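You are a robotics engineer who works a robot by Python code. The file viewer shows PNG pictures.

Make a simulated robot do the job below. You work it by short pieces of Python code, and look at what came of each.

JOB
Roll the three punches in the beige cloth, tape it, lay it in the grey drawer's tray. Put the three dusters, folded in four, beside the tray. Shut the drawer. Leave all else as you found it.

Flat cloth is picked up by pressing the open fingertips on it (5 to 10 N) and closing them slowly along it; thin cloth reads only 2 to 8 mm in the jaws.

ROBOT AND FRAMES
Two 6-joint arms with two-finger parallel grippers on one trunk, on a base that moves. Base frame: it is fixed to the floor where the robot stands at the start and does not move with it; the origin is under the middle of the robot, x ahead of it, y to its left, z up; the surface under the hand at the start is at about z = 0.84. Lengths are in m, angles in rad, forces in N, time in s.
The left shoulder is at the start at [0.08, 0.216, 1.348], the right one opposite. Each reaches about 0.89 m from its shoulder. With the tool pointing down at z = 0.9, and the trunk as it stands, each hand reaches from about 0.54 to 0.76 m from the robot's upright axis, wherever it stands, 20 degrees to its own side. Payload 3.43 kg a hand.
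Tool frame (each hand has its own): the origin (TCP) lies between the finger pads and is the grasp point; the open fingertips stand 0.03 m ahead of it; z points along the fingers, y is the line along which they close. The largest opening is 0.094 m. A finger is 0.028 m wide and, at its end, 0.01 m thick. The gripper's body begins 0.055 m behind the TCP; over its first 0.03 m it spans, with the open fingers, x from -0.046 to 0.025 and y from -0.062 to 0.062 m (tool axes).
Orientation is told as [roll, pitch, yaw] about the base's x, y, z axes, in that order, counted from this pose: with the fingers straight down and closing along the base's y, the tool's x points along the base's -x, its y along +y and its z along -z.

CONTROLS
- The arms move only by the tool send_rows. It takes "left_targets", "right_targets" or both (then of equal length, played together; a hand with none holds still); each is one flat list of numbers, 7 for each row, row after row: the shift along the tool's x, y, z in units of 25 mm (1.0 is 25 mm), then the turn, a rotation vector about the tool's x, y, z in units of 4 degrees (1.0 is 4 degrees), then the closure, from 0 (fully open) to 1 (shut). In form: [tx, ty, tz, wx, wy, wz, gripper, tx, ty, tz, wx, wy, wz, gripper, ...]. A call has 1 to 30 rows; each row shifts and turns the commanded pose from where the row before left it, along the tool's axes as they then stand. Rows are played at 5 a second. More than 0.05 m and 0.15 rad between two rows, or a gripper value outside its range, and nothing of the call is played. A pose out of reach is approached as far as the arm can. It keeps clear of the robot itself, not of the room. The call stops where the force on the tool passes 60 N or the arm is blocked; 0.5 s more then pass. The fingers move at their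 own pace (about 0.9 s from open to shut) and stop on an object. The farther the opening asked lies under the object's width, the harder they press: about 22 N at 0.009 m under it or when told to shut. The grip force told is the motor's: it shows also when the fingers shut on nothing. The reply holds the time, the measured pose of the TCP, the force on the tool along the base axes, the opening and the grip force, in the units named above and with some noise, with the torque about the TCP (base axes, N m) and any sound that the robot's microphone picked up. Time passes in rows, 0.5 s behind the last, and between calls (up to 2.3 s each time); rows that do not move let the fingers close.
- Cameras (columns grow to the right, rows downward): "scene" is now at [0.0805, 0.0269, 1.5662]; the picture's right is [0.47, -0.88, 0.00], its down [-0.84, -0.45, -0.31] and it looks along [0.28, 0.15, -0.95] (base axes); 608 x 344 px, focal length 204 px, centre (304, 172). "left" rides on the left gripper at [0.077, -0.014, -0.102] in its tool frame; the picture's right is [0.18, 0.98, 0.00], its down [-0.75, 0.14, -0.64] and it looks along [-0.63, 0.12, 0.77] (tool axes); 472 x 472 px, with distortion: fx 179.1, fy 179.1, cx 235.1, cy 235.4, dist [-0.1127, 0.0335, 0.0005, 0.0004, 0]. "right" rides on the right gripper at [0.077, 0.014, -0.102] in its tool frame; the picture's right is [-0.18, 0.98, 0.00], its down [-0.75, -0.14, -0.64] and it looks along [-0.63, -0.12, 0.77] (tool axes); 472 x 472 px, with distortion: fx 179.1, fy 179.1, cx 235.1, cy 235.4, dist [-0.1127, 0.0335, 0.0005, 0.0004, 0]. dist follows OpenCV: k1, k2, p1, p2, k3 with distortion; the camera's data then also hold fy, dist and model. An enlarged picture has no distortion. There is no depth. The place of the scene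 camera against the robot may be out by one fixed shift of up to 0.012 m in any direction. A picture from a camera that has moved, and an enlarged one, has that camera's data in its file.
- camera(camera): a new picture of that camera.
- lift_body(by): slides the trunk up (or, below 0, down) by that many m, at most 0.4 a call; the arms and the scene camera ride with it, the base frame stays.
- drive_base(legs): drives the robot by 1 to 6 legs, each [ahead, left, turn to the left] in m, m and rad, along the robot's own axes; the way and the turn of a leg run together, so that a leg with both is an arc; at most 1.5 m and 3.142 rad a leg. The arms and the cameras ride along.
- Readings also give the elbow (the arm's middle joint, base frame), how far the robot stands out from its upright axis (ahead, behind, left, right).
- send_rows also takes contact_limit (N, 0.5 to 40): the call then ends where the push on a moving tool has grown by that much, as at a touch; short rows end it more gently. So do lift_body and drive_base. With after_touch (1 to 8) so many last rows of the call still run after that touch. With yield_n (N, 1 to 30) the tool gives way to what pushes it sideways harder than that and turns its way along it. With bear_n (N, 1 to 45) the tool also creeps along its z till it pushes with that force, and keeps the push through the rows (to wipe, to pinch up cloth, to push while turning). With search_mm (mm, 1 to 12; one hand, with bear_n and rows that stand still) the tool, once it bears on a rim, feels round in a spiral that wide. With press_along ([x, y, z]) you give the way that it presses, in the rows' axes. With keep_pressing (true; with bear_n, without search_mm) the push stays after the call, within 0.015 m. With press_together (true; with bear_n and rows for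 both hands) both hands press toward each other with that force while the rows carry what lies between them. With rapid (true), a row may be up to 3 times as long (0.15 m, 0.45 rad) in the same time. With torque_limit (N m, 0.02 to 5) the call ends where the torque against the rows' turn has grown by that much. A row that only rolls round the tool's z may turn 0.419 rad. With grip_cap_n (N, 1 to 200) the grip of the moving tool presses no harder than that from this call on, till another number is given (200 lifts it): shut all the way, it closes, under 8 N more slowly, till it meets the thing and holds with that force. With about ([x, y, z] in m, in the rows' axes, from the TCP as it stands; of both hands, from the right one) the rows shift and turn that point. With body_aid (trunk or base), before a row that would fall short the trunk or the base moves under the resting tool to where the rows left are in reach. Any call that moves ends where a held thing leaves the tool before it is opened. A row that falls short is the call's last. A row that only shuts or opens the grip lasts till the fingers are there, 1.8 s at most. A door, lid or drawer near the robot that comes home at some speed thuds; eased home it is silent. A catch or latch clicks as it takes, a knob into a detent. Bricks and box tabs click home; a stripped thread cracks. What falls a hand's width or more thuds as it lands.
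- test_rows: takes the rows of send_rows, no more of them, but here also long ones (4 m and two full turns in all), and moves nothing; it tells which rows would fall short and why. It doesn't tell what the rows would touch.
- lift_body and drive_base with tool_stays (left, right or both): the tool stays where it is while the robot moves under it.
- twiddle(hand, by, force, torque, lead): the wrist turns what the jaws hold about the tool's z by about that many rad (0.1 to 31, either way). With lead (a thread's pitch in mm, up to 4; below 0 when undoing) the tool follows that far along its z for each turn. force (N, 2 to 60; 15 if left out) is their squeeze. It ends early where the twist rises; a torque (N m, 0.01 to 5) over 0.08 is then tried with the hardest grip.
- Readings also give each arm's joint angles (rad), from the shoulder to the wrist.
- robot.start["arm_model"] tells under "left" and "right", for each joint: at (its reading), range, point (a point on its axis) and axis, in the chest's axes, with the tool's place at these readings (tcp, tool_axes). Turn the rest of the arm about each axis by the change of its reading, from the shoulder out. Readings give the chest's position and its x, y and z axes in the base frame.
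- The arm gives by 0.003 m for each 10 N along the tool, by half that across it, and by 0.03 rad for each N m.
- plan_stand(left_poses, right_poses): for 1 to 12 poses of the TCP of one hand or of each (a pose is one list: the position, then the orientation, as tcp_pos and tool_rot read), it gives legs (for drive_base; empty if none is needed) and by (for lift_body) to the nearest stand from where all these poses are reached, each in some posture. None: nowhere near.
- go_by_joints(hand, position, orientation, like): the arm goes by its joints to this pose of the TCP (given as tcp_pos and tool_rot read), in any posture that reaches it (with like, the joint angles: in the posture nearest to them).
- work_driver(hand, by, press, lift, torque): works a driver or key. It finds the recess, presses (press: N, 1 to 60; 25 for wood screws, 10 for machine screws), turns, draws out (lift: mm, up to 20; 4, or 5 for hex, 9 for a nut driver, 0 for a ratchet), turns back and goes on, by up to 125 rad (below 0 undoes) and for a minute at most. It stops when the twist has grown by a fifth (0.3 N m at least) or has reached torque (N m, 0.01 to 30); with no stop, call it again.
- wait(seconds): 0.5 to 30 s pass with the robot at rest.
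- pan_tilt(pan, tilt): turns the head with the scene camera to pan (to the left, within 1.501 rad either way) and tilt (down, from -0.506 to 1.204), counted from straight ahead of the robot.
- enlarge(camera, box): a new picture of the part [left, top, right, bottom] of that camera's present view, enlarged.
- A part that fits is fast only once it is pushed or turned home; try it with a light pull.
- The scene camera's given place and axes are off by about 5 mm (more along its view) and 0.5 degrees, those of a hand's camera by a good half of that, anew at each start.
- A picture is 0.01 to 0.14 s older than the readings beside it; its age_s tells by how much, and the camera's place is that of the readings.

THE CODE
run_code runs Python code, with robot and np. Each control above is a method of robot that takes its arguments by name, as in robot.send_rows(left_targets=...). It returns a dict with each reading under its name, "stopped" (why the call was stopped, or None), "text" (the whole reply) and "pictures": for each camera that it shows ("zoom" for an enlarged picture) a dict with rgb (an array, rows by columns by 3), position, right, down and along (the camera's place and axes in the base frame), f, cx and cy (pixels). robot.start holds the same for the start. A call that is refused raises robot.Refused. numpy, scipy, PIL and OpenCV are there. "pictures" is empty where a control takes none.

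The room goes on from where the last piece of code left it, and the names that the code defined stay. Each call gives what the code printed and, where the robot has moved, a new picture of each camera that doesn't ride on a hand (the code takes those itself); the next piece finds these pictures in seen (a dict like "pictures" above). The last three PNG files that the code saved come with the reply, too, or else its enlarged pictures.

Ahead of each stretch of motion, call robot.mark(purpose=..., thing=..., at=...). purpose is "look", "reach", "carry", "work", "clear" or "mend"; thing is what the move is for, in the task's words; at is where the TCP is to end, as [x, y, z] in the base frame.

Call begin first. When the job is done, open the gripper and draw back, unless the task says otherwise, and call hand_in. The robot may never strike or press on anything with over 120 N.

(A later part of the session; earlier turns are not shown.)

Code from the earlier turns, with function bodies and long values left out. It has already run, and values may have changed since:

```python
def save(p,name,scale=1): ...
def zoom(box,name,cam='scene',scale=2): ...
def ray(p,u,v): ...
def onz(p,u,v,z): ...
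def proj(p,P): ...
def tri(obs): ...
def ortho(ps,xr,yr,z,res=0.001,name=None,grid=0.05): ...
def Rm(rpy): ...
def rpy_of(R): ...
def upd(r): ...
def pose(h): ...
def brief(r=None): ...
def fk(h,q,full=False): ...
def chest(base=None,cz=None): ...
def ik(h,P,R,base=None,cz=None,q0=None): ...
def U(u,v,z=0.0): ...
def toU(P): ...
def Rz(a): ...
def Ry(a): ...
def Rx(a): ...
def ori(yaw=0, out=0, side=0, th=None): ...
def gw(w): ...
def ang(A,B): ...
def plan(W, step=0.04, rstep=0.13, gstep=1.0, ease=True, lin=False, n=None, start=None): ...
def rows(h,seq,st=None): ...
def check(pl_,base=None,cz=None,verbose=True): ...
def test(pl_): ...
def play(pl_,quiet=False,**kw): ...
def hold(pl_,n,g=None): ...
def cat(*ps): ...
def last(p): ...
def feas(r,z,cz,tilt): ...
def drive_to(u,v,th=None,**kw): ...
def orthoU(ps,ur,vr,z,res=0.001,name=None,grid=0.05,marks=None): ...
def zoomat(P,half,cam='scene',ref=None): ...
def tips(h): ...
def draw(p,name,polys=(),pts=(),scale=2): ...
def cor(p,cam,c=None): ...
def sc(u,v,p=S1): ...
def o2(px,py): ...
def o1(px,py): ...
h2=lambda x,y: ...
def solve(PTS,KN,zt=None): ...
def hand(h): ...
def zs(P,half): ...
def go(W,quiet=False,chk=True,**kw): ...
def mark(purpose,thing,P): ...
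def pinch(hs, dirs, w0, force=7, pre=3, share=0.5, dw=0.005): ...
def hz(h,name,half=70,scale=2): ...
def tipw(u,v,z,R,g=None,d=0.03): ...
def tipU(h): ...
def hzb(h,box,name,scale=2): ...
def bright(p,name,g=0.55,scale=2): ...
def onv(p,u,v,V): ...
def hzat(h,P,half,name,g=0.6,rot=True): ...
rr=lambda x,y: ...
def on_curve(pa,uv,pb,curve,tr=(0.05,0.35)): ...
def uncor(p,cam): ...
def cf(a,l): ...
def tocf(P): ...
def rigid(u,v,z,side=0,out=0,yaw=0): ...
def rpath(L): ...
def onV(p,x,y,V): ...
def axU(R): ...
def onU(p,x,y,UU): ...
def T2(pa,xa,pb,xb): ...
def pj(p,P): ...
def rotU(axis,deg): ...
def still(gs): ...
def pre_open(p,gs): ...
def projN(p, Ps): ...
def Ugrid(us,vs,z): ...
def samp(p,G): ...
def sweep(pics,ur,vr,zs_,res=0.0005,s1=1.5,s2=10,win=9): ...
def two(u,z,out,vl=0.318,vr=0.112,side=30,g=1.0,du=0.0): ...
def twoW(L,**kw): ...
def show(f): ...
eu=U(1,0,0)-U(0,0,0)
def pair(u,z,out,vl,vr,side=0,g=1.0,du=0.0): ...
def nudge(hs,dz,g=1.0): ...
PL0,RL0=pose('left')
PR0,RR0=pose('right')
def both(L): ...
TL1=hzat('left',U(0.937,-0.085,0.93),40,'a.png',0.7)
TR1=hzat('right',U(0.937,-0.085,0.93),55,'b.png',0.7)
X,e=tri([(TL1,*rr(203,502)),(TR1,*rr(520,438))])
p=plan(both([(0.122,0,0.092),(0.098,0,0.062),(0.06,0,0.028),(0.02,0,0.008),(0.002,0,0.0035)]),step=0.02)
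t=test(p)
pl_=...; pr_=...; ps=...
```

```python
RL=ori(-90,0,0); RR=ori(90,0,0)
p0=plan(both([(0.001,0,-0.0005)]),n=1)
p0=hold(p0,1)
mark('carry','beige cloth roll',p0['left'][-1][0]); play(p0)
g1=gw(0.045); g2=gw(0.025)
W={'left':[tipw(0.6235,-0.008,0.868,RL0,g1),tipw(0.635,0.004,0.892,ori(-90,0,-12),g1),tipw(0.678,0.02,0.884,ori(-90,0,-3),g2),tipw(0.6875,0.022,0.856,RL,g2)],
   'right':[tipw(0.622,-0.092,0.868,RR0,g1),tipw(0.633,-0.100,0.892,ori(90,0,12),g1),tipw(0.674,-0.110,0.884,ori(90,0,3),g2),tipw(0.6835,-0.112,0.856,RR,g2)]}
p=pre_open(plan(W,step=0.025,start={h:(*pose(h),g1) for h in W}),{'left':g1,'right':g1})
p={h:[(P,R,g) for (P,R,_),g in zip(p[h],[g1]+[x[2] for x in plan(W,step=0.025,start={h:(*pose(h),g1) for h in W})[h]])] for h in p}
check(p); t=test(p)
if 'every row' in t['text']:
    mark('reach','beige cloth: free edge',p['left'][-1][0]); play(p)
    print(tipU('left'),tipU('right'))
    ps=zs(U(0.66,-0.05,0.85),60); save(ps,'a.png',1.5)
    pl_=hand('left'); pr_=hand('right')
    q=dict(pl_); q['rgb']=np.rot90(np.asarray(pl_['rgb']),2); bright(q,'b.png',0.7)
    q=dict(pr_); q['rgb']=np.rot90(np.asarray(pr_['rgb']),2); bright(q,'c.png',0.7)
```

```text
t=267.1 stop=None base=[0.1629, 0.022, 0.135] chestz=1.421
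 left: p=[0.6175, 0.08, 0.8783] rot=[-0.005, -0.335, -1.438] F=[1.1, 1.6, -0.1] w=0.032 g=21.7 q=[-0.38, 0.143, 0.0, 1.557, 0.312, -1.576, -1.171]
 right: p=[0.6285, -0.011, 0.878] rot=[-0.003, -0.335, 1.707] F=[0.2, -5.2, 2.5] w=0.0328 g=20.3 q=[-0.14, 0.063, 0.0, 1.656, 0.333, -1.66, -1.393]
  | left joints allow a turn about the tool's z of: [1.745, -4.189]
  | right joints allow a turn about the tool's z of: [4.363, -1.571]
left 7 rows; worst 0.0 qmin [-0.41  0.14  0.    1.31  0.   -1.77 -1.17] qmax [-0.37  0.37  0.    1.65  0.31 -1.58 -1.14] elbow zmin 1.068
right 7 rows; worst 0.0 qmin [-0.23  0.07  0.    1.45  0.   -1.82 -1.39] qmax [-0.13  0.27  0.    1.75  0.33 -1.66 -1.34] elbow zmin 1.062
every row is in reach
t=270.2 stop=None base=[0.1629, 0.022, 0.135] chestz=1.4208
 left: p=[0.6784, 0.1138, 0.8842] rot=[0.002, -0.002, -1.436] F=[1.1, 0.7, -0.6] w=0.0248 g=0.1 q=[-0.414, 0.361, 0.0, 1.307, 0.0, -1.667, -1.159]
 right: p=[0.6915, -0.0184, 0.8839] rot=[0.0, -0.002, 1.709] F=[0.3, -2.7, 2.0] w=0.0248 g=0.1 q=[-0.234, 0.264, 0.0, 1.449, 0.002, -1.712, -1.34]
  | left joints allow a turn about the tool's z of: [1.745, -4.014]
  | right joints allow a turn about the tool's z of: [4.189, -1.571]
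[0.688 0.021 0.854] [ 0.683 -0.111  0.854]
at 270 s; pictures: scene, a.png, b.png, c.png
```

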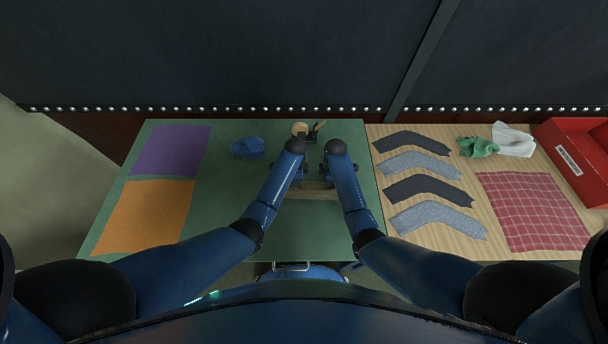

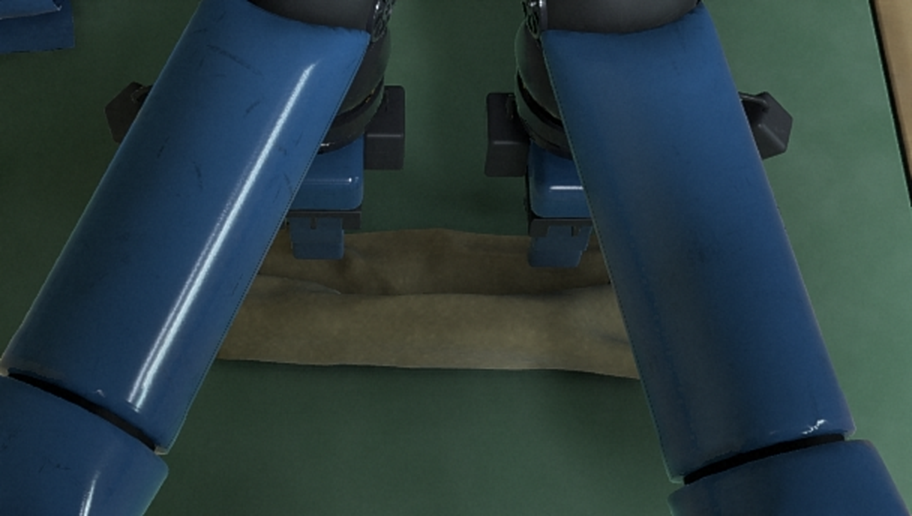

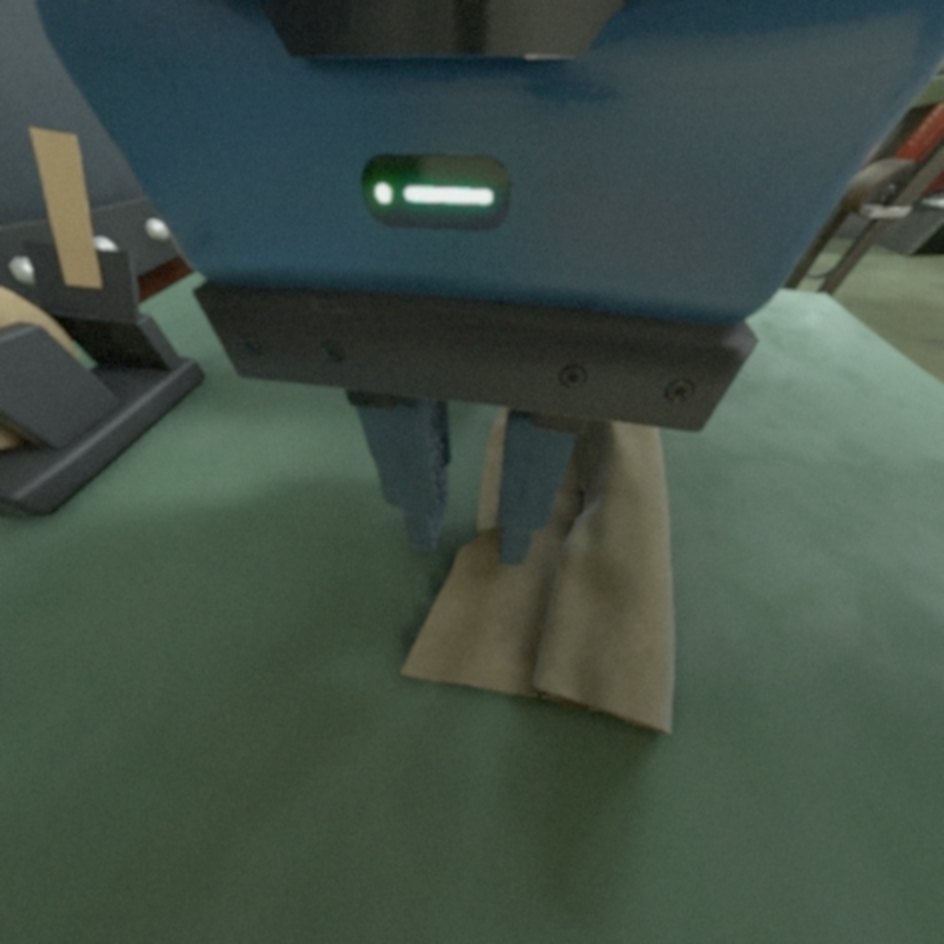

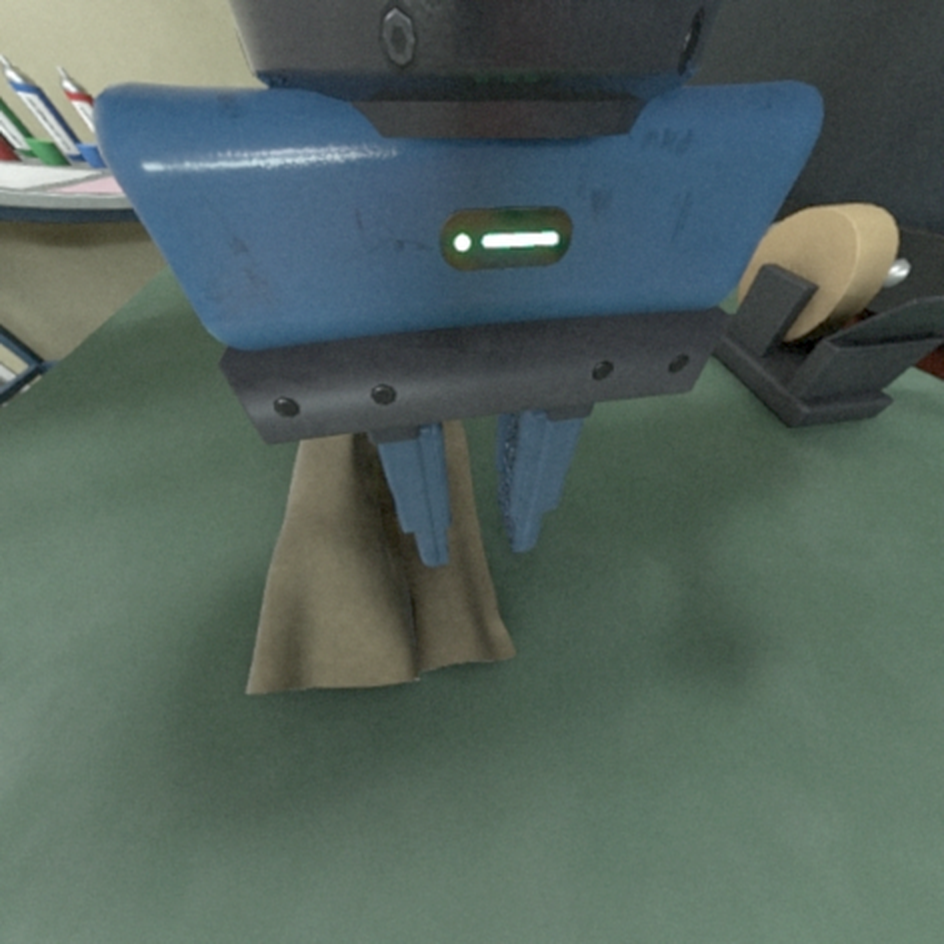

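```python
orthoU([pl_],(0.58,0.73),(-0.05,0.10),0.841,0.00025,'a.png',0.02,marks=[(0.688-0.0125,0.021+0.014),(0.688-0.0125,0.021-0.014)])
orthoU([pr_],(0.58,0.73),(-0.19,-0.04),0.841,0.00025,'b.png',0.02,marks=[(0.683-0.0125,-0.111+0.014),(0.683-0.0125,-0.111-0.014)])
zl=hzat('left',U(0.68,0.025,0.845),45,'c.png',0.6)
```

```text
at 270 s; pictures: a.png, b.png, c.png
```

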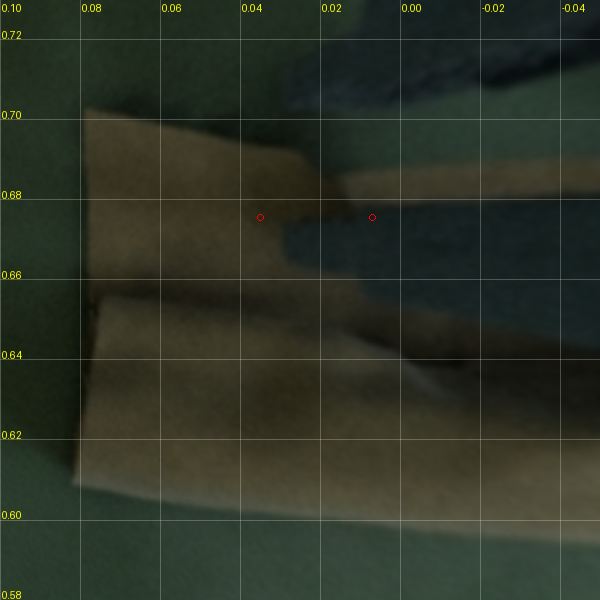

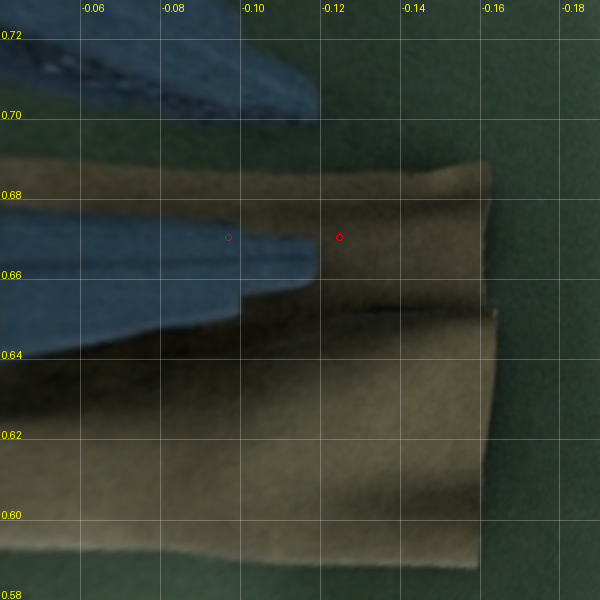

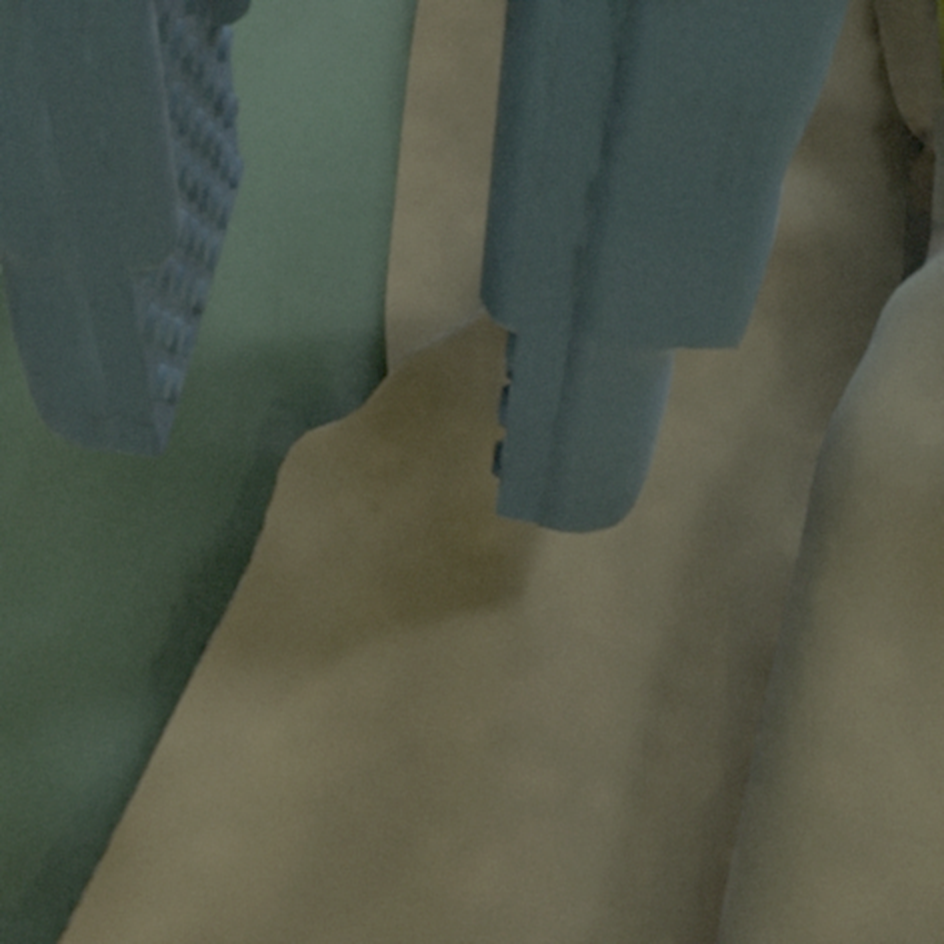

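```python
p=plan({'left':[tipw(0.6875,0.021,0.8435,RL,g2)],'right':[tipw(0.685,-0.111,0.8435,RR,g2)]},n=2)
mark('reach','beige cloth: free edge',p['left'][-1][0]); play(p,quiet=True)
mark('work','beige cloth: pinch the free edge',p['left'][-1][0]-eu*0.011)
r=pinch(['left','right'],[-eu,-eu],w0=0.025,force=6,pre=2)
print(tipU('left'),tipU('right'))
zl=hzat('left',U(0.665,0.025,0.845),70,'b.png',0.6); zr=hzat('right',U(0.665,-0.115,0.845),70,'c.png',0.6)
ps=zs(U(0.66,-0.05,0.85),50); save(ps,'a.png',1.5)
```

```text
t=273.8 stop=None base=[0.163, 0.022, 0.135] chestz=1.4208
 left: p=[0.6674, 0.1118, 0.8714] rot=[0.003, -0.003, -1.436] F=[1.8, 1.5, 7.3] w=0.0016 g=21.9 q=[-0.422, 0.333, 0.0, 1.307, 0.002, -1.639, -1.148]
 right: p=[0.6832, -0.0197, 0.871] rot=[-0.003, 0.002, 1.702] F=[2.1, 0.7, 5.6] w=0.0016 g=22.0 q=[-0.239, 0.241, 0.0, 1.44, -0.002, -1.677, -1.33]
  | left joints allow a turn about the tool's z of: [1.745, -4.014]
  | right joints allow a turn about the tool's z of: [4.189, -1.571]
[0.676 0.021 0.841] [ 0.674 -0.112  0.841]
at 274 s; pictures: scene, b.png, c.png, a.png
```

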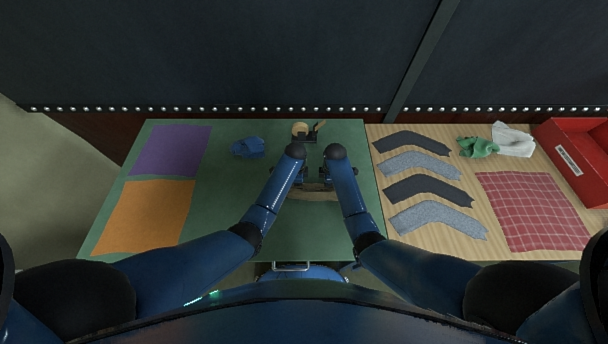

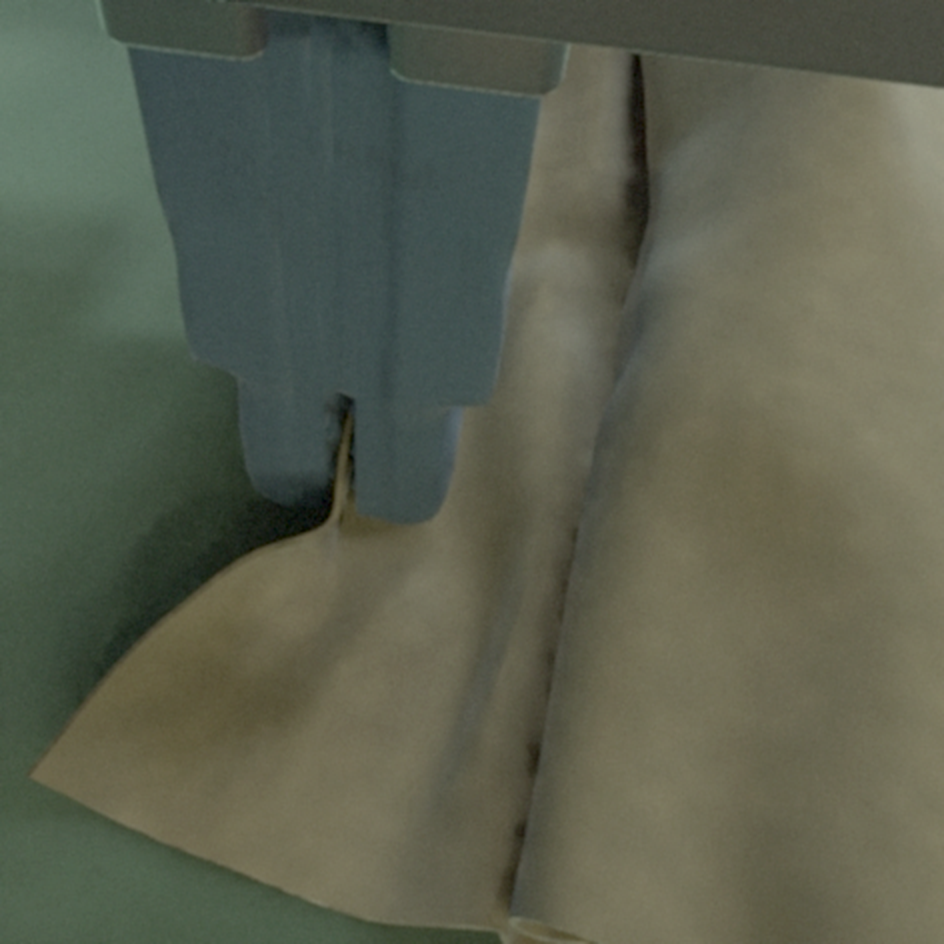

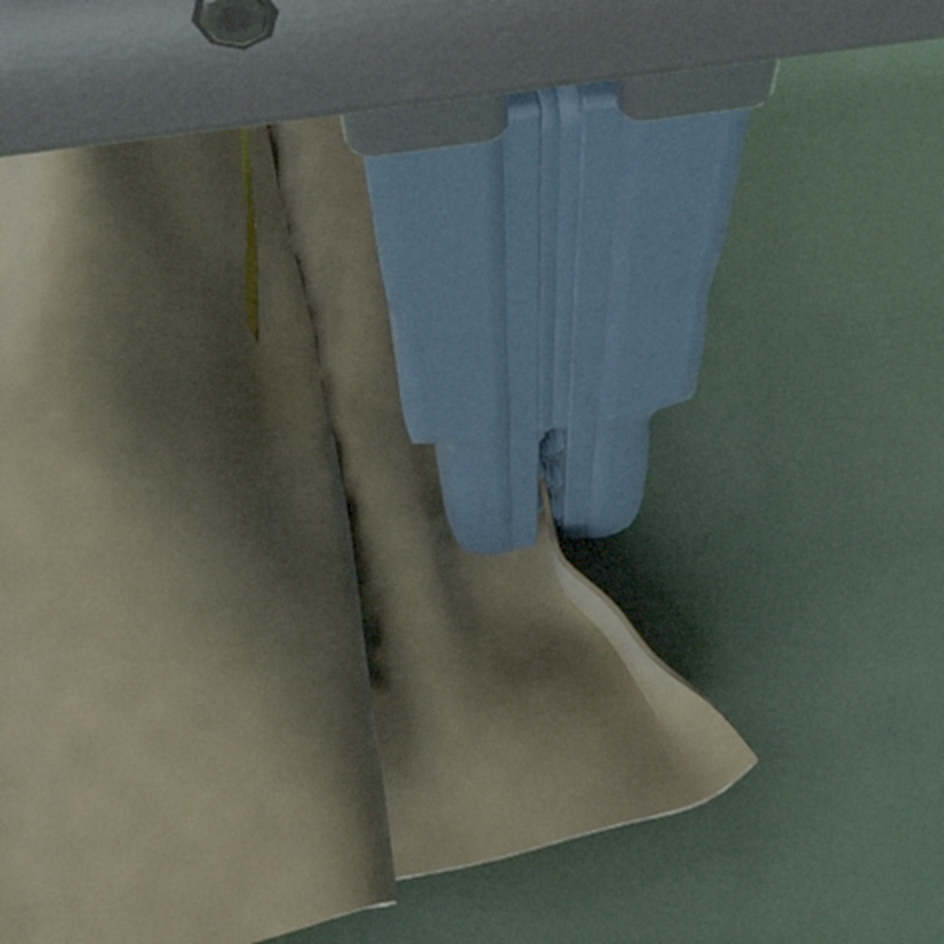

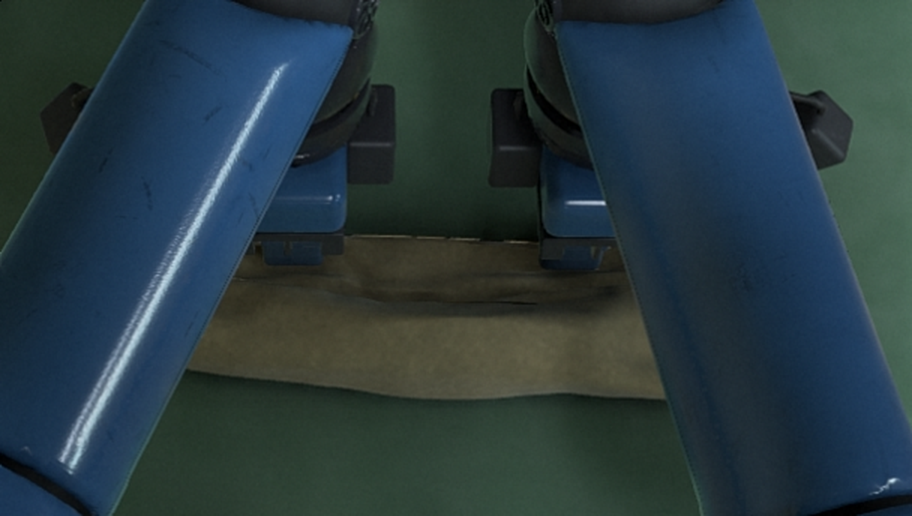

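```python
pl_=hand('left'); pr_=hand('right')
q=dict(pl_); q['rgb']=np.rot90(np.asarray(pl_['rgb']),2); bright(q,'b.png',0.7)
q=dict(pr_); q['rgb']=np.rot90(np.asarray(pr_['rgb']),2); bright(q,'c.png',0.7)
ps=zs(U(0.63,-0.045,0.85),30); q=dict(ps); bright(q,'a.png',0.6,1.5)
for x,y in [(450,238),(450,302),(450,318),(450,400),(300,385),(600,395)]:
    pass
```

```text
at 274 s; pictures: b.png, c.png, a.png
```

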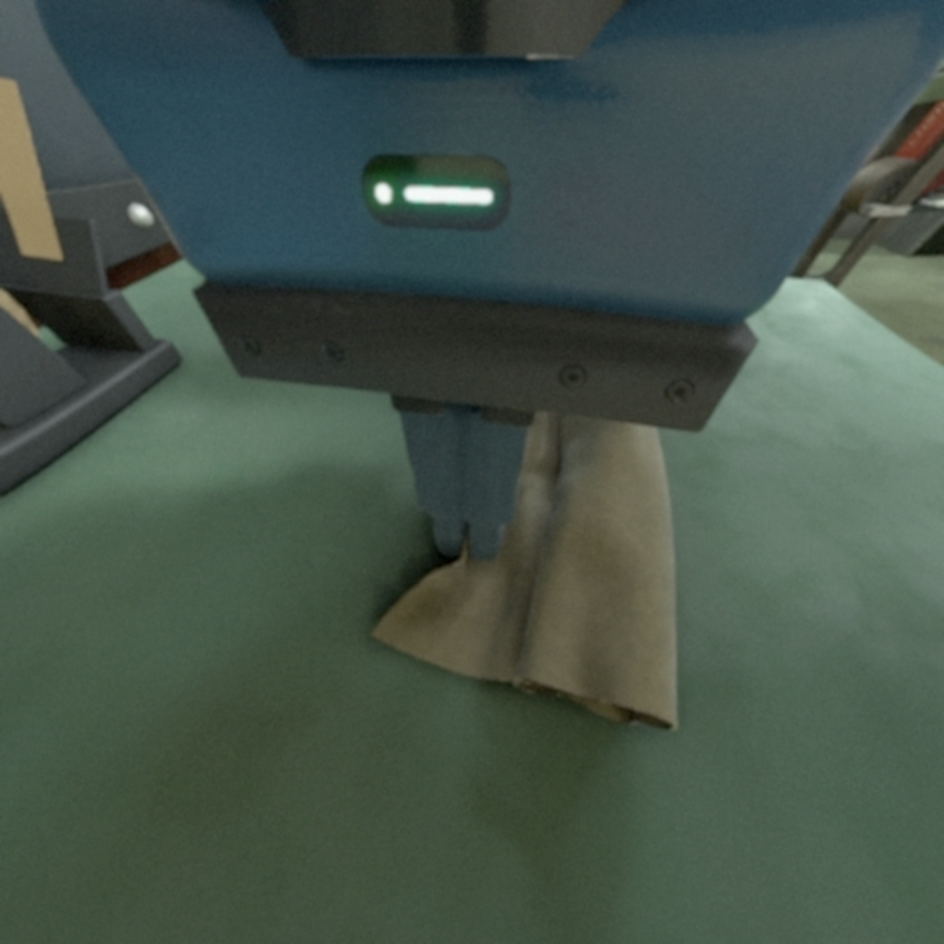

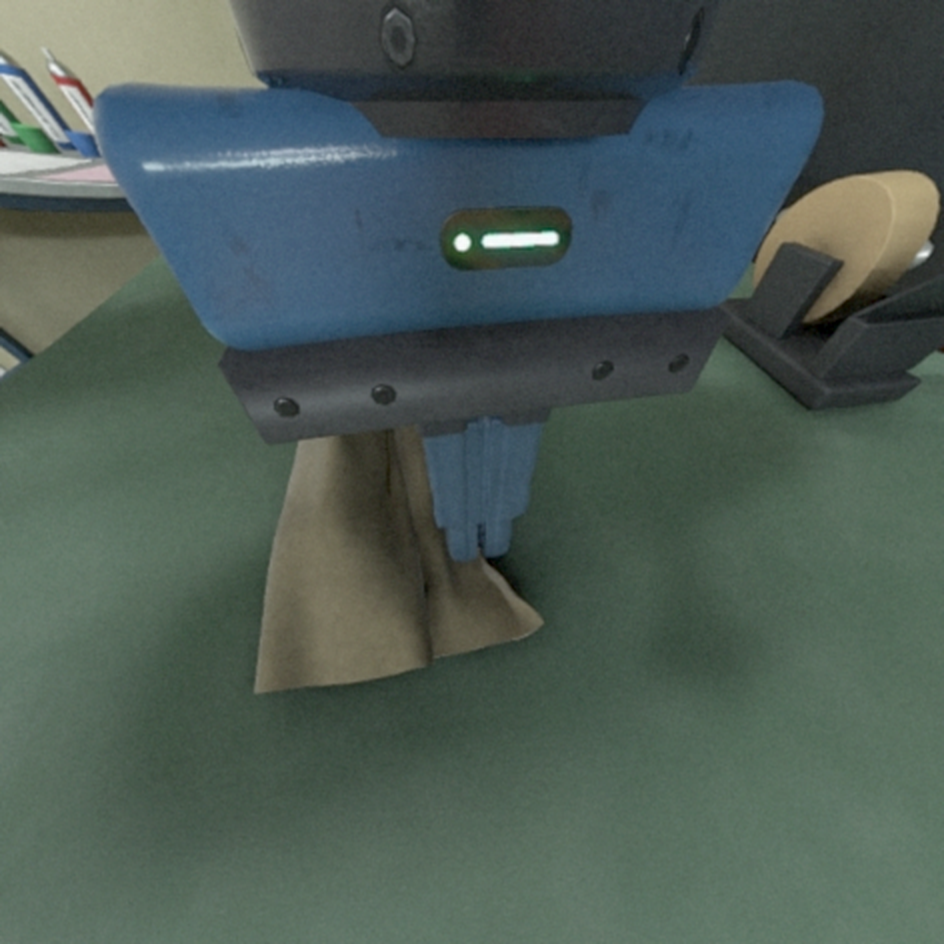

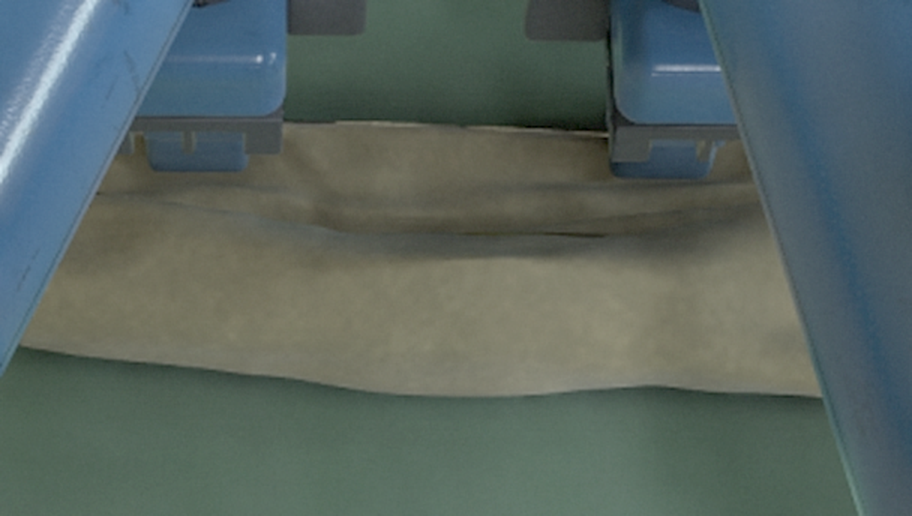

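```python
for x,y in [(450,125),(450,236),(450,258),(450,397),(250,375),(650,386)]:
    print((x,y),[toU(onz(ps,x/1.5,y/1.5,z))[:2].round(3).tolist() for z in (0.842,0.85,0.858,0.868)])
for nm,p_,pts in [('L',pl_,[(658,430),(668,480),(675,560),(558,430),(555,490)]),('R',pr_,[(298,440),(283,510),(270,560),(390,440),(402,480)])]:
    for x,y in pts: print(nm,(x,y),[toU(onz(p_,*rr(x,y),z))[:2].round(3).tolist() for z in (0.842,0.85,0.858,0.868)])
print(toU(onz(zr,*rr(252,300),0.848)).round(3),toU(onz(zr,*rr(246,130),0.848)).round(3))
```

```text
(450, 125) [[0.68, -0.052], [0.676, -0.052], [0.672, -0.051], [0.667, -0.051]]
(450, 236) [[0.644, -0.051], [0.641, -0.051], [0.637, -0.05], [0.632, -0.05]]
(450, 258) [[0.638, -0.051], [0.634, -0.051], [0.63, -0.05], [0.626, -0.05]]
(450, 397) [[0.596, -0.05], [0.593, -0.05], [0.589, -0.049], [0.585, -0.049]]
(250, 375) [[0.602, 0.005], [0.599, 0.005], [0.596, 0.005], [0.591, 0.005]]
(650, 386) [[0.599, -0.106], [0.596, -0.105], [0.593, -0.104], [0.589, -0.102]]
L (658, 430) [[0.59, -0.053], [0.594, -0.044], [0.599, -0.034], [0.604, -0.022]]
L (668, 480) [[0.59, -0.019], [0.595, -0.011], [0.599, -0.004], [0.605, 0.005]]
L (675, 560) [[0.594, 0.023], [0.598, 0.028], [0.603, 0.033], [0.608, 0.039]]
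L (558, 430) [[0.643, -0.043], [0.644, -0.034], [0.645, -0.025], [0.646, -0.014]]
L (555, 490) [[0.643, -0.003], [0.644, 0.003], [0.645, 0.009], [0.647, 0.017]]
R (298, 440) [[0.592, -0.042], [0.596, -0.051], [0.6, -0.06], [0.605, -0.071]]
R (283, 510) [[0.591, -0.088], [0.595, -0.094], [0.599, -0.1], [0.604, -0.108]]
R (270, 560) [[0.589, -0.113], [0.593, -0.117], [0.597, -0.122], [0.602, -0.128]]
R (390, 440) [[0.641, -0.052], [0.642, -0.06], [0.643, -0.069], [0.645, -0.079]]
R (402, 480) [[0.646, -0.08], [0.647, -0.087], [0.648, -0.094], [0.649, -0.102]]
[ 0.64  -0.085  0.848] [ 0.64  -0.05   0.848]
at 274 s; pictures: none, as the robot has not moved
```

```python
p=plan(twoW([(0.672,0.853,3),(0.660,0.868,10),(0.645,0.876,18),(0.631,0.871,25)],vl=0.021,vr=-0.111,side=0),step=0.012,rstep=0.09)
check(p); t=test(p)
if 'every row' in t['text']:
    mark('work','beige cloth: fold the last flap over the roll',p['left'][-1][0]); play(p)
    print(tipU('left'),tipU('right'))
    zl=hzat('left',U(0.63,0.025,0.855),80,'b.png',0.6); zr=hzat('right',U(0.63,-0.115,0.855),80,'c.png',0.6)
    ps=zs(U(0.63,-0.045,0.85),45); bright(ps,'a.png',0.7,1.5)
```

```text
left 8 rows; worst 0.0 qmin [-0.59 -0.02  0.    1.35 -0.24 -1.65 -1.14] qmax [-0.43  0.31  0.    1.79 -0.01 -1.41 -0.98] elbow zmin 1.058
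right 8 rows; worst 0.0 qmin [-0.35 -0.14  0.    1.48 -0.15 -1.68 -1.33] qmax [-0.24  0.22  0.    1.91 -0.01 -1.36 -1.22] elbow zmin 1.057
every row is in reach
t=275.9 stop=None base=[0.1629, 0.022, 0.135] chestz=1.4207
 left: p=[0.6099, 0.1034, 0.895] rot=[0.435, 0.004, -1.435] F=[1.0, 2.4, -1.0] w=0.0016 g=22.2 q=[-0.6, -0.024, 0.0, 1.785, -0.246, -1.401, -0.972]
 right: p=[0.6278, -0.0266, 0.8963] rot=[-0.429, 0.002, 1.707] F=[-1.7, 2.1, -0.5] w=0.0016 g=21.5 q=[-0.351, -0.136, 0.0, 1.906, -0.147, -1.367, -1.223]
  | left joints allow a turn about the tool's z of: [1.92, -3.84]
  | right joints allow a turn about the tool's z of: [4.189, -1.745]
[0.631 0.02  0.868] [ 0.631 -0.111  0.869]
at 276 s; pictures: scene, b.png, c.png, a.png
```

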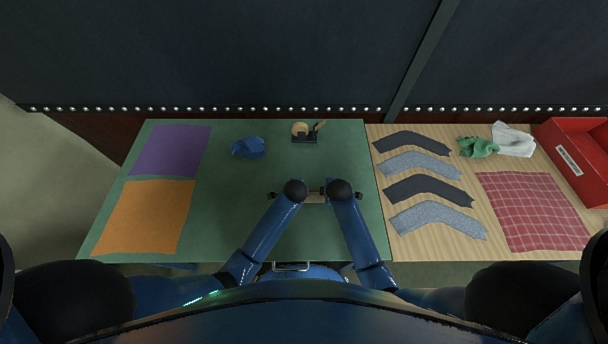

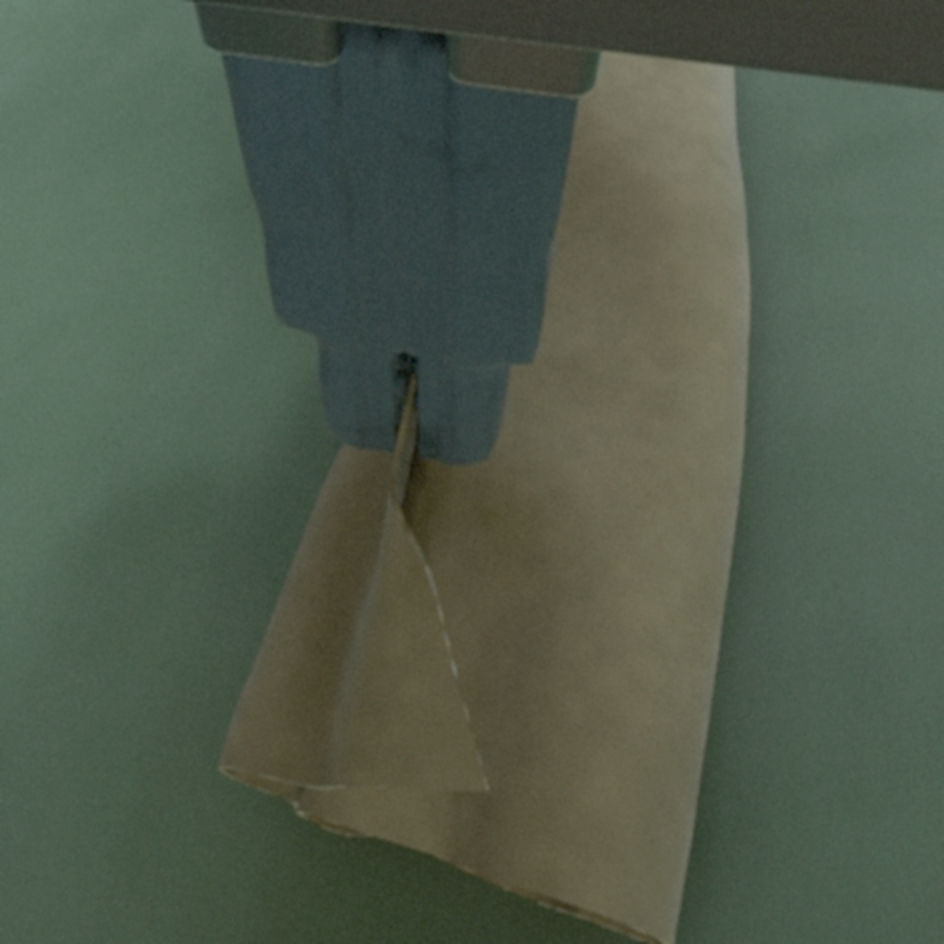

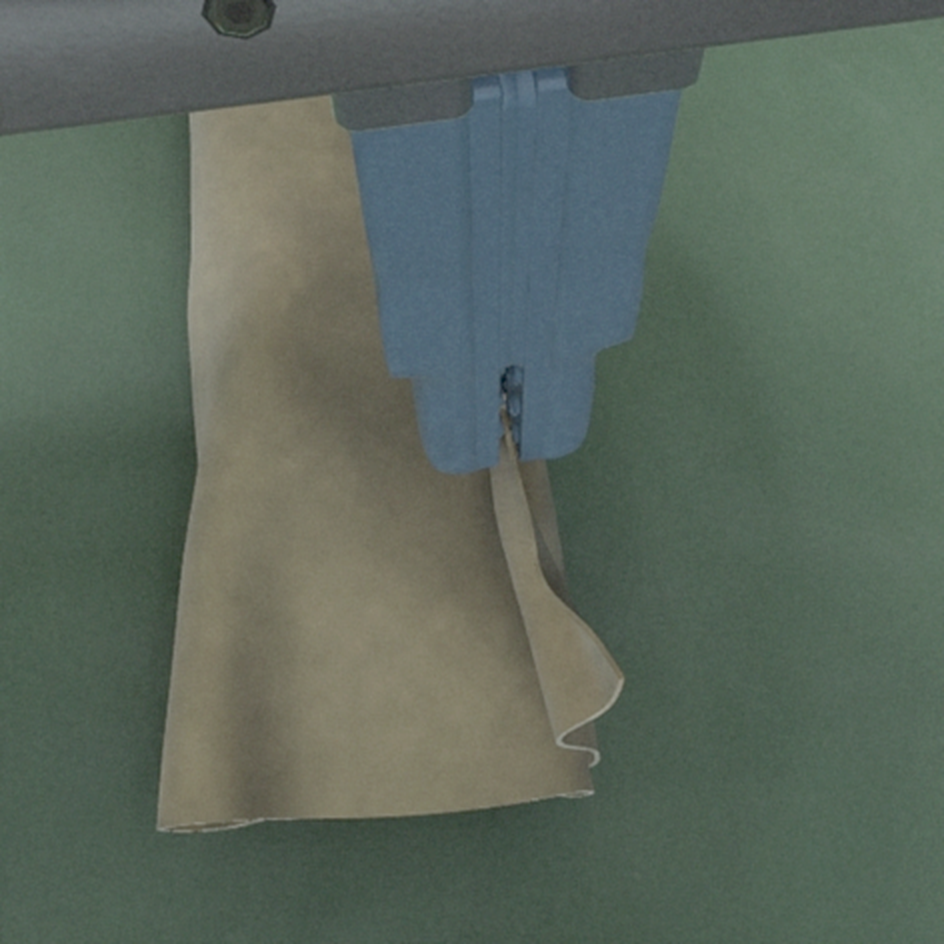

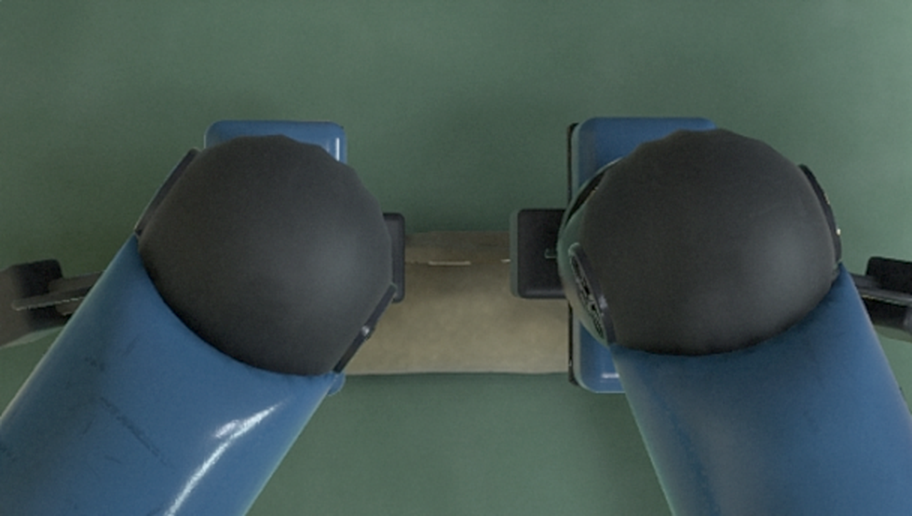

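```python
for x,y in [(450,232),(450,264),(450,373)]:
    print((x,y),[toU(onz(ps,x/1.5,y/1.5,z))[:2].round(3).tolist() for z in (0.842,0.85,0.858,0.868,0.875)])
for nm,p_,pts in [('L',zl,[(222,768),(488,790),(672,943),(345,447),(748,300),(735,70),(300,812)]),('R',zr,[(160,828),(592,795),(622,680),(545,462),(198,465),(190,115)])]:
    for x,y in pts: print(nm,(x,y),[toU(onz(p_,*rr(x,y),z))[:2].round(3).tolist() for z in (0.842,0.85,0.858,0.868)])
```

```text
(450, 232) [[0.653, -0.051], [0.649, -0.05], [0.645, -0.05], [0.64, -0.049], [0.637, -0.049]]
(450, 264) [[0.638, -0.05], [0.634, -0.05], [0.63, -0.049], [0.626, -0.049], [0.623, -0.048]]
(450, 373) [[0.589, -0.049], [0.585, -0.049], [0.582, -0.048], [0.578, -0.048], [0.576, -0.047]]
L (222, 768) [[0.666, 0.071], [0.66, 0.073], [0.654, 0.074], [0.646, 0.076]]
L (488, 790) [[0.623, 0.07], [0.619, 0.072], [0.616, 0.073], [0.611, 0.075]]
L (672, 943) [[0.598, 0.083], [0.596, 0.084], [0.594, 0.085], [0.591, 0.086]]
L (345, 447) [[0.659, 0.018], [0.653, 0.023], [0.648, 0.028], [0.64, 0.033]]
L (748, 300) [[0.588, -0.005], [0.587, 0.001], [0.585, 0.007], [0.583, 0.015]]
L (735, 70) [[0.589, -0.062], [0.588, -0.053], [0.586, -0.044], [0.584, -0.032]]
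L (300, 812) [[0.651, 0.075], [0.645, 0.077], [0.64, 0.078], [0.634, 0.079]]
R (160, 828) [[0.586, -0.162], [0.585, -0.163], [0.584, -0.165], [0.582, -0.167]]
R (592, 795) [[0.648, -0.164], [0.643, -0.165], [0.638, -0.167], [0.632, -0.169]]
R (622, 680) [[0.658, -0.148], [0.653, -0.15], [0.648, -0.153], [0.641, -0.156]]
R (545, 462) [[0.654, -0.109], [0.649, -0.113], [0.644, -0.118], [0.637, -0.124]]
R (198, 465) [[0.591, -0.112], [0.589, -0.116], [0.587, -0.121], [0.585, -0.126]]
R (190, 115) [[0.588, -0.031], [0.587, -0.04], [0.585, -0.049], [0.584, -0.06]]
at 276 s; pictures: none, as the robot has not moved
```

```python
p=plan(twoW([(0.618,0.8705,33)],vl=0.021,vr=-0.111,side=0),step=0.006,rstep=0.06)
check(p); t=test(p)
if 'every row' in t['text']:
    mark('work','beige cloth: fold the last flap over the roll',p['left'][-1][0]); play(p)
    print(tipU('left'),tipU('right'))
    zl=hzat('left',U(0.625,0.025,0.855),80,'b.png',0.6); zr=hzat('right',U(0.625,-0.115,0.855),80,'c.png',0.6)
    ps=zs(U(0.63,-0.045,0.85),45); bright(ps,'a.png',0.7,1.5)
```

```text
left 4 rows; worst 0.0 qmin [-0.67 -0.12  0.    1.79 -0.36 -1.38 -0.96] qmax [-0.61 -0.04  0.    1.84 -0.27 -1.27 -0.87] elbow zmin 1.057
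right 4 rows; worst 0.0 qmin [-0.4  -0.25  0.    1.91 -0.23 -1.33 -1.21] qmax [-0.36 -0.15  0.    1.96 -0.16 -1.18 -1.14] elbow zmin 1.057
every row is in reach
t=277.3 stop=None base=[0.1629, 0.022, 0.135] chestz=1.4207
 left: p=[0.5934, 0.1018, 0.8957] rot=[0.578, -0.002, -1.433] F=[4.0, 1.9, -1.0] w=0.0016 g=22.2 q=[-0.672, -0.122, 0.0, 1.843, -0.363, -1.271, -0.867]
 right: p=[0.6109, -0.0291, 0.8951] rot=[-0.581, -0.005, 1.709] F=[-0.7, 1.6, -0.8] w=0.0016 g=22.0 q=[-0.401, -0.253, 0.0, 1.958, -0.229, -1.169, -1.14]
  | left joints allow a turn about the tool's z of: [2.094, -3.84]
  | right joints allow a turn about the tool's z of: [4.014, -1.745]
[0.618 0.021 0.871] [ 0.618 -0.111  0.87 ]
at 277 s; pictures: scene, b.png, c.png, a.png
```

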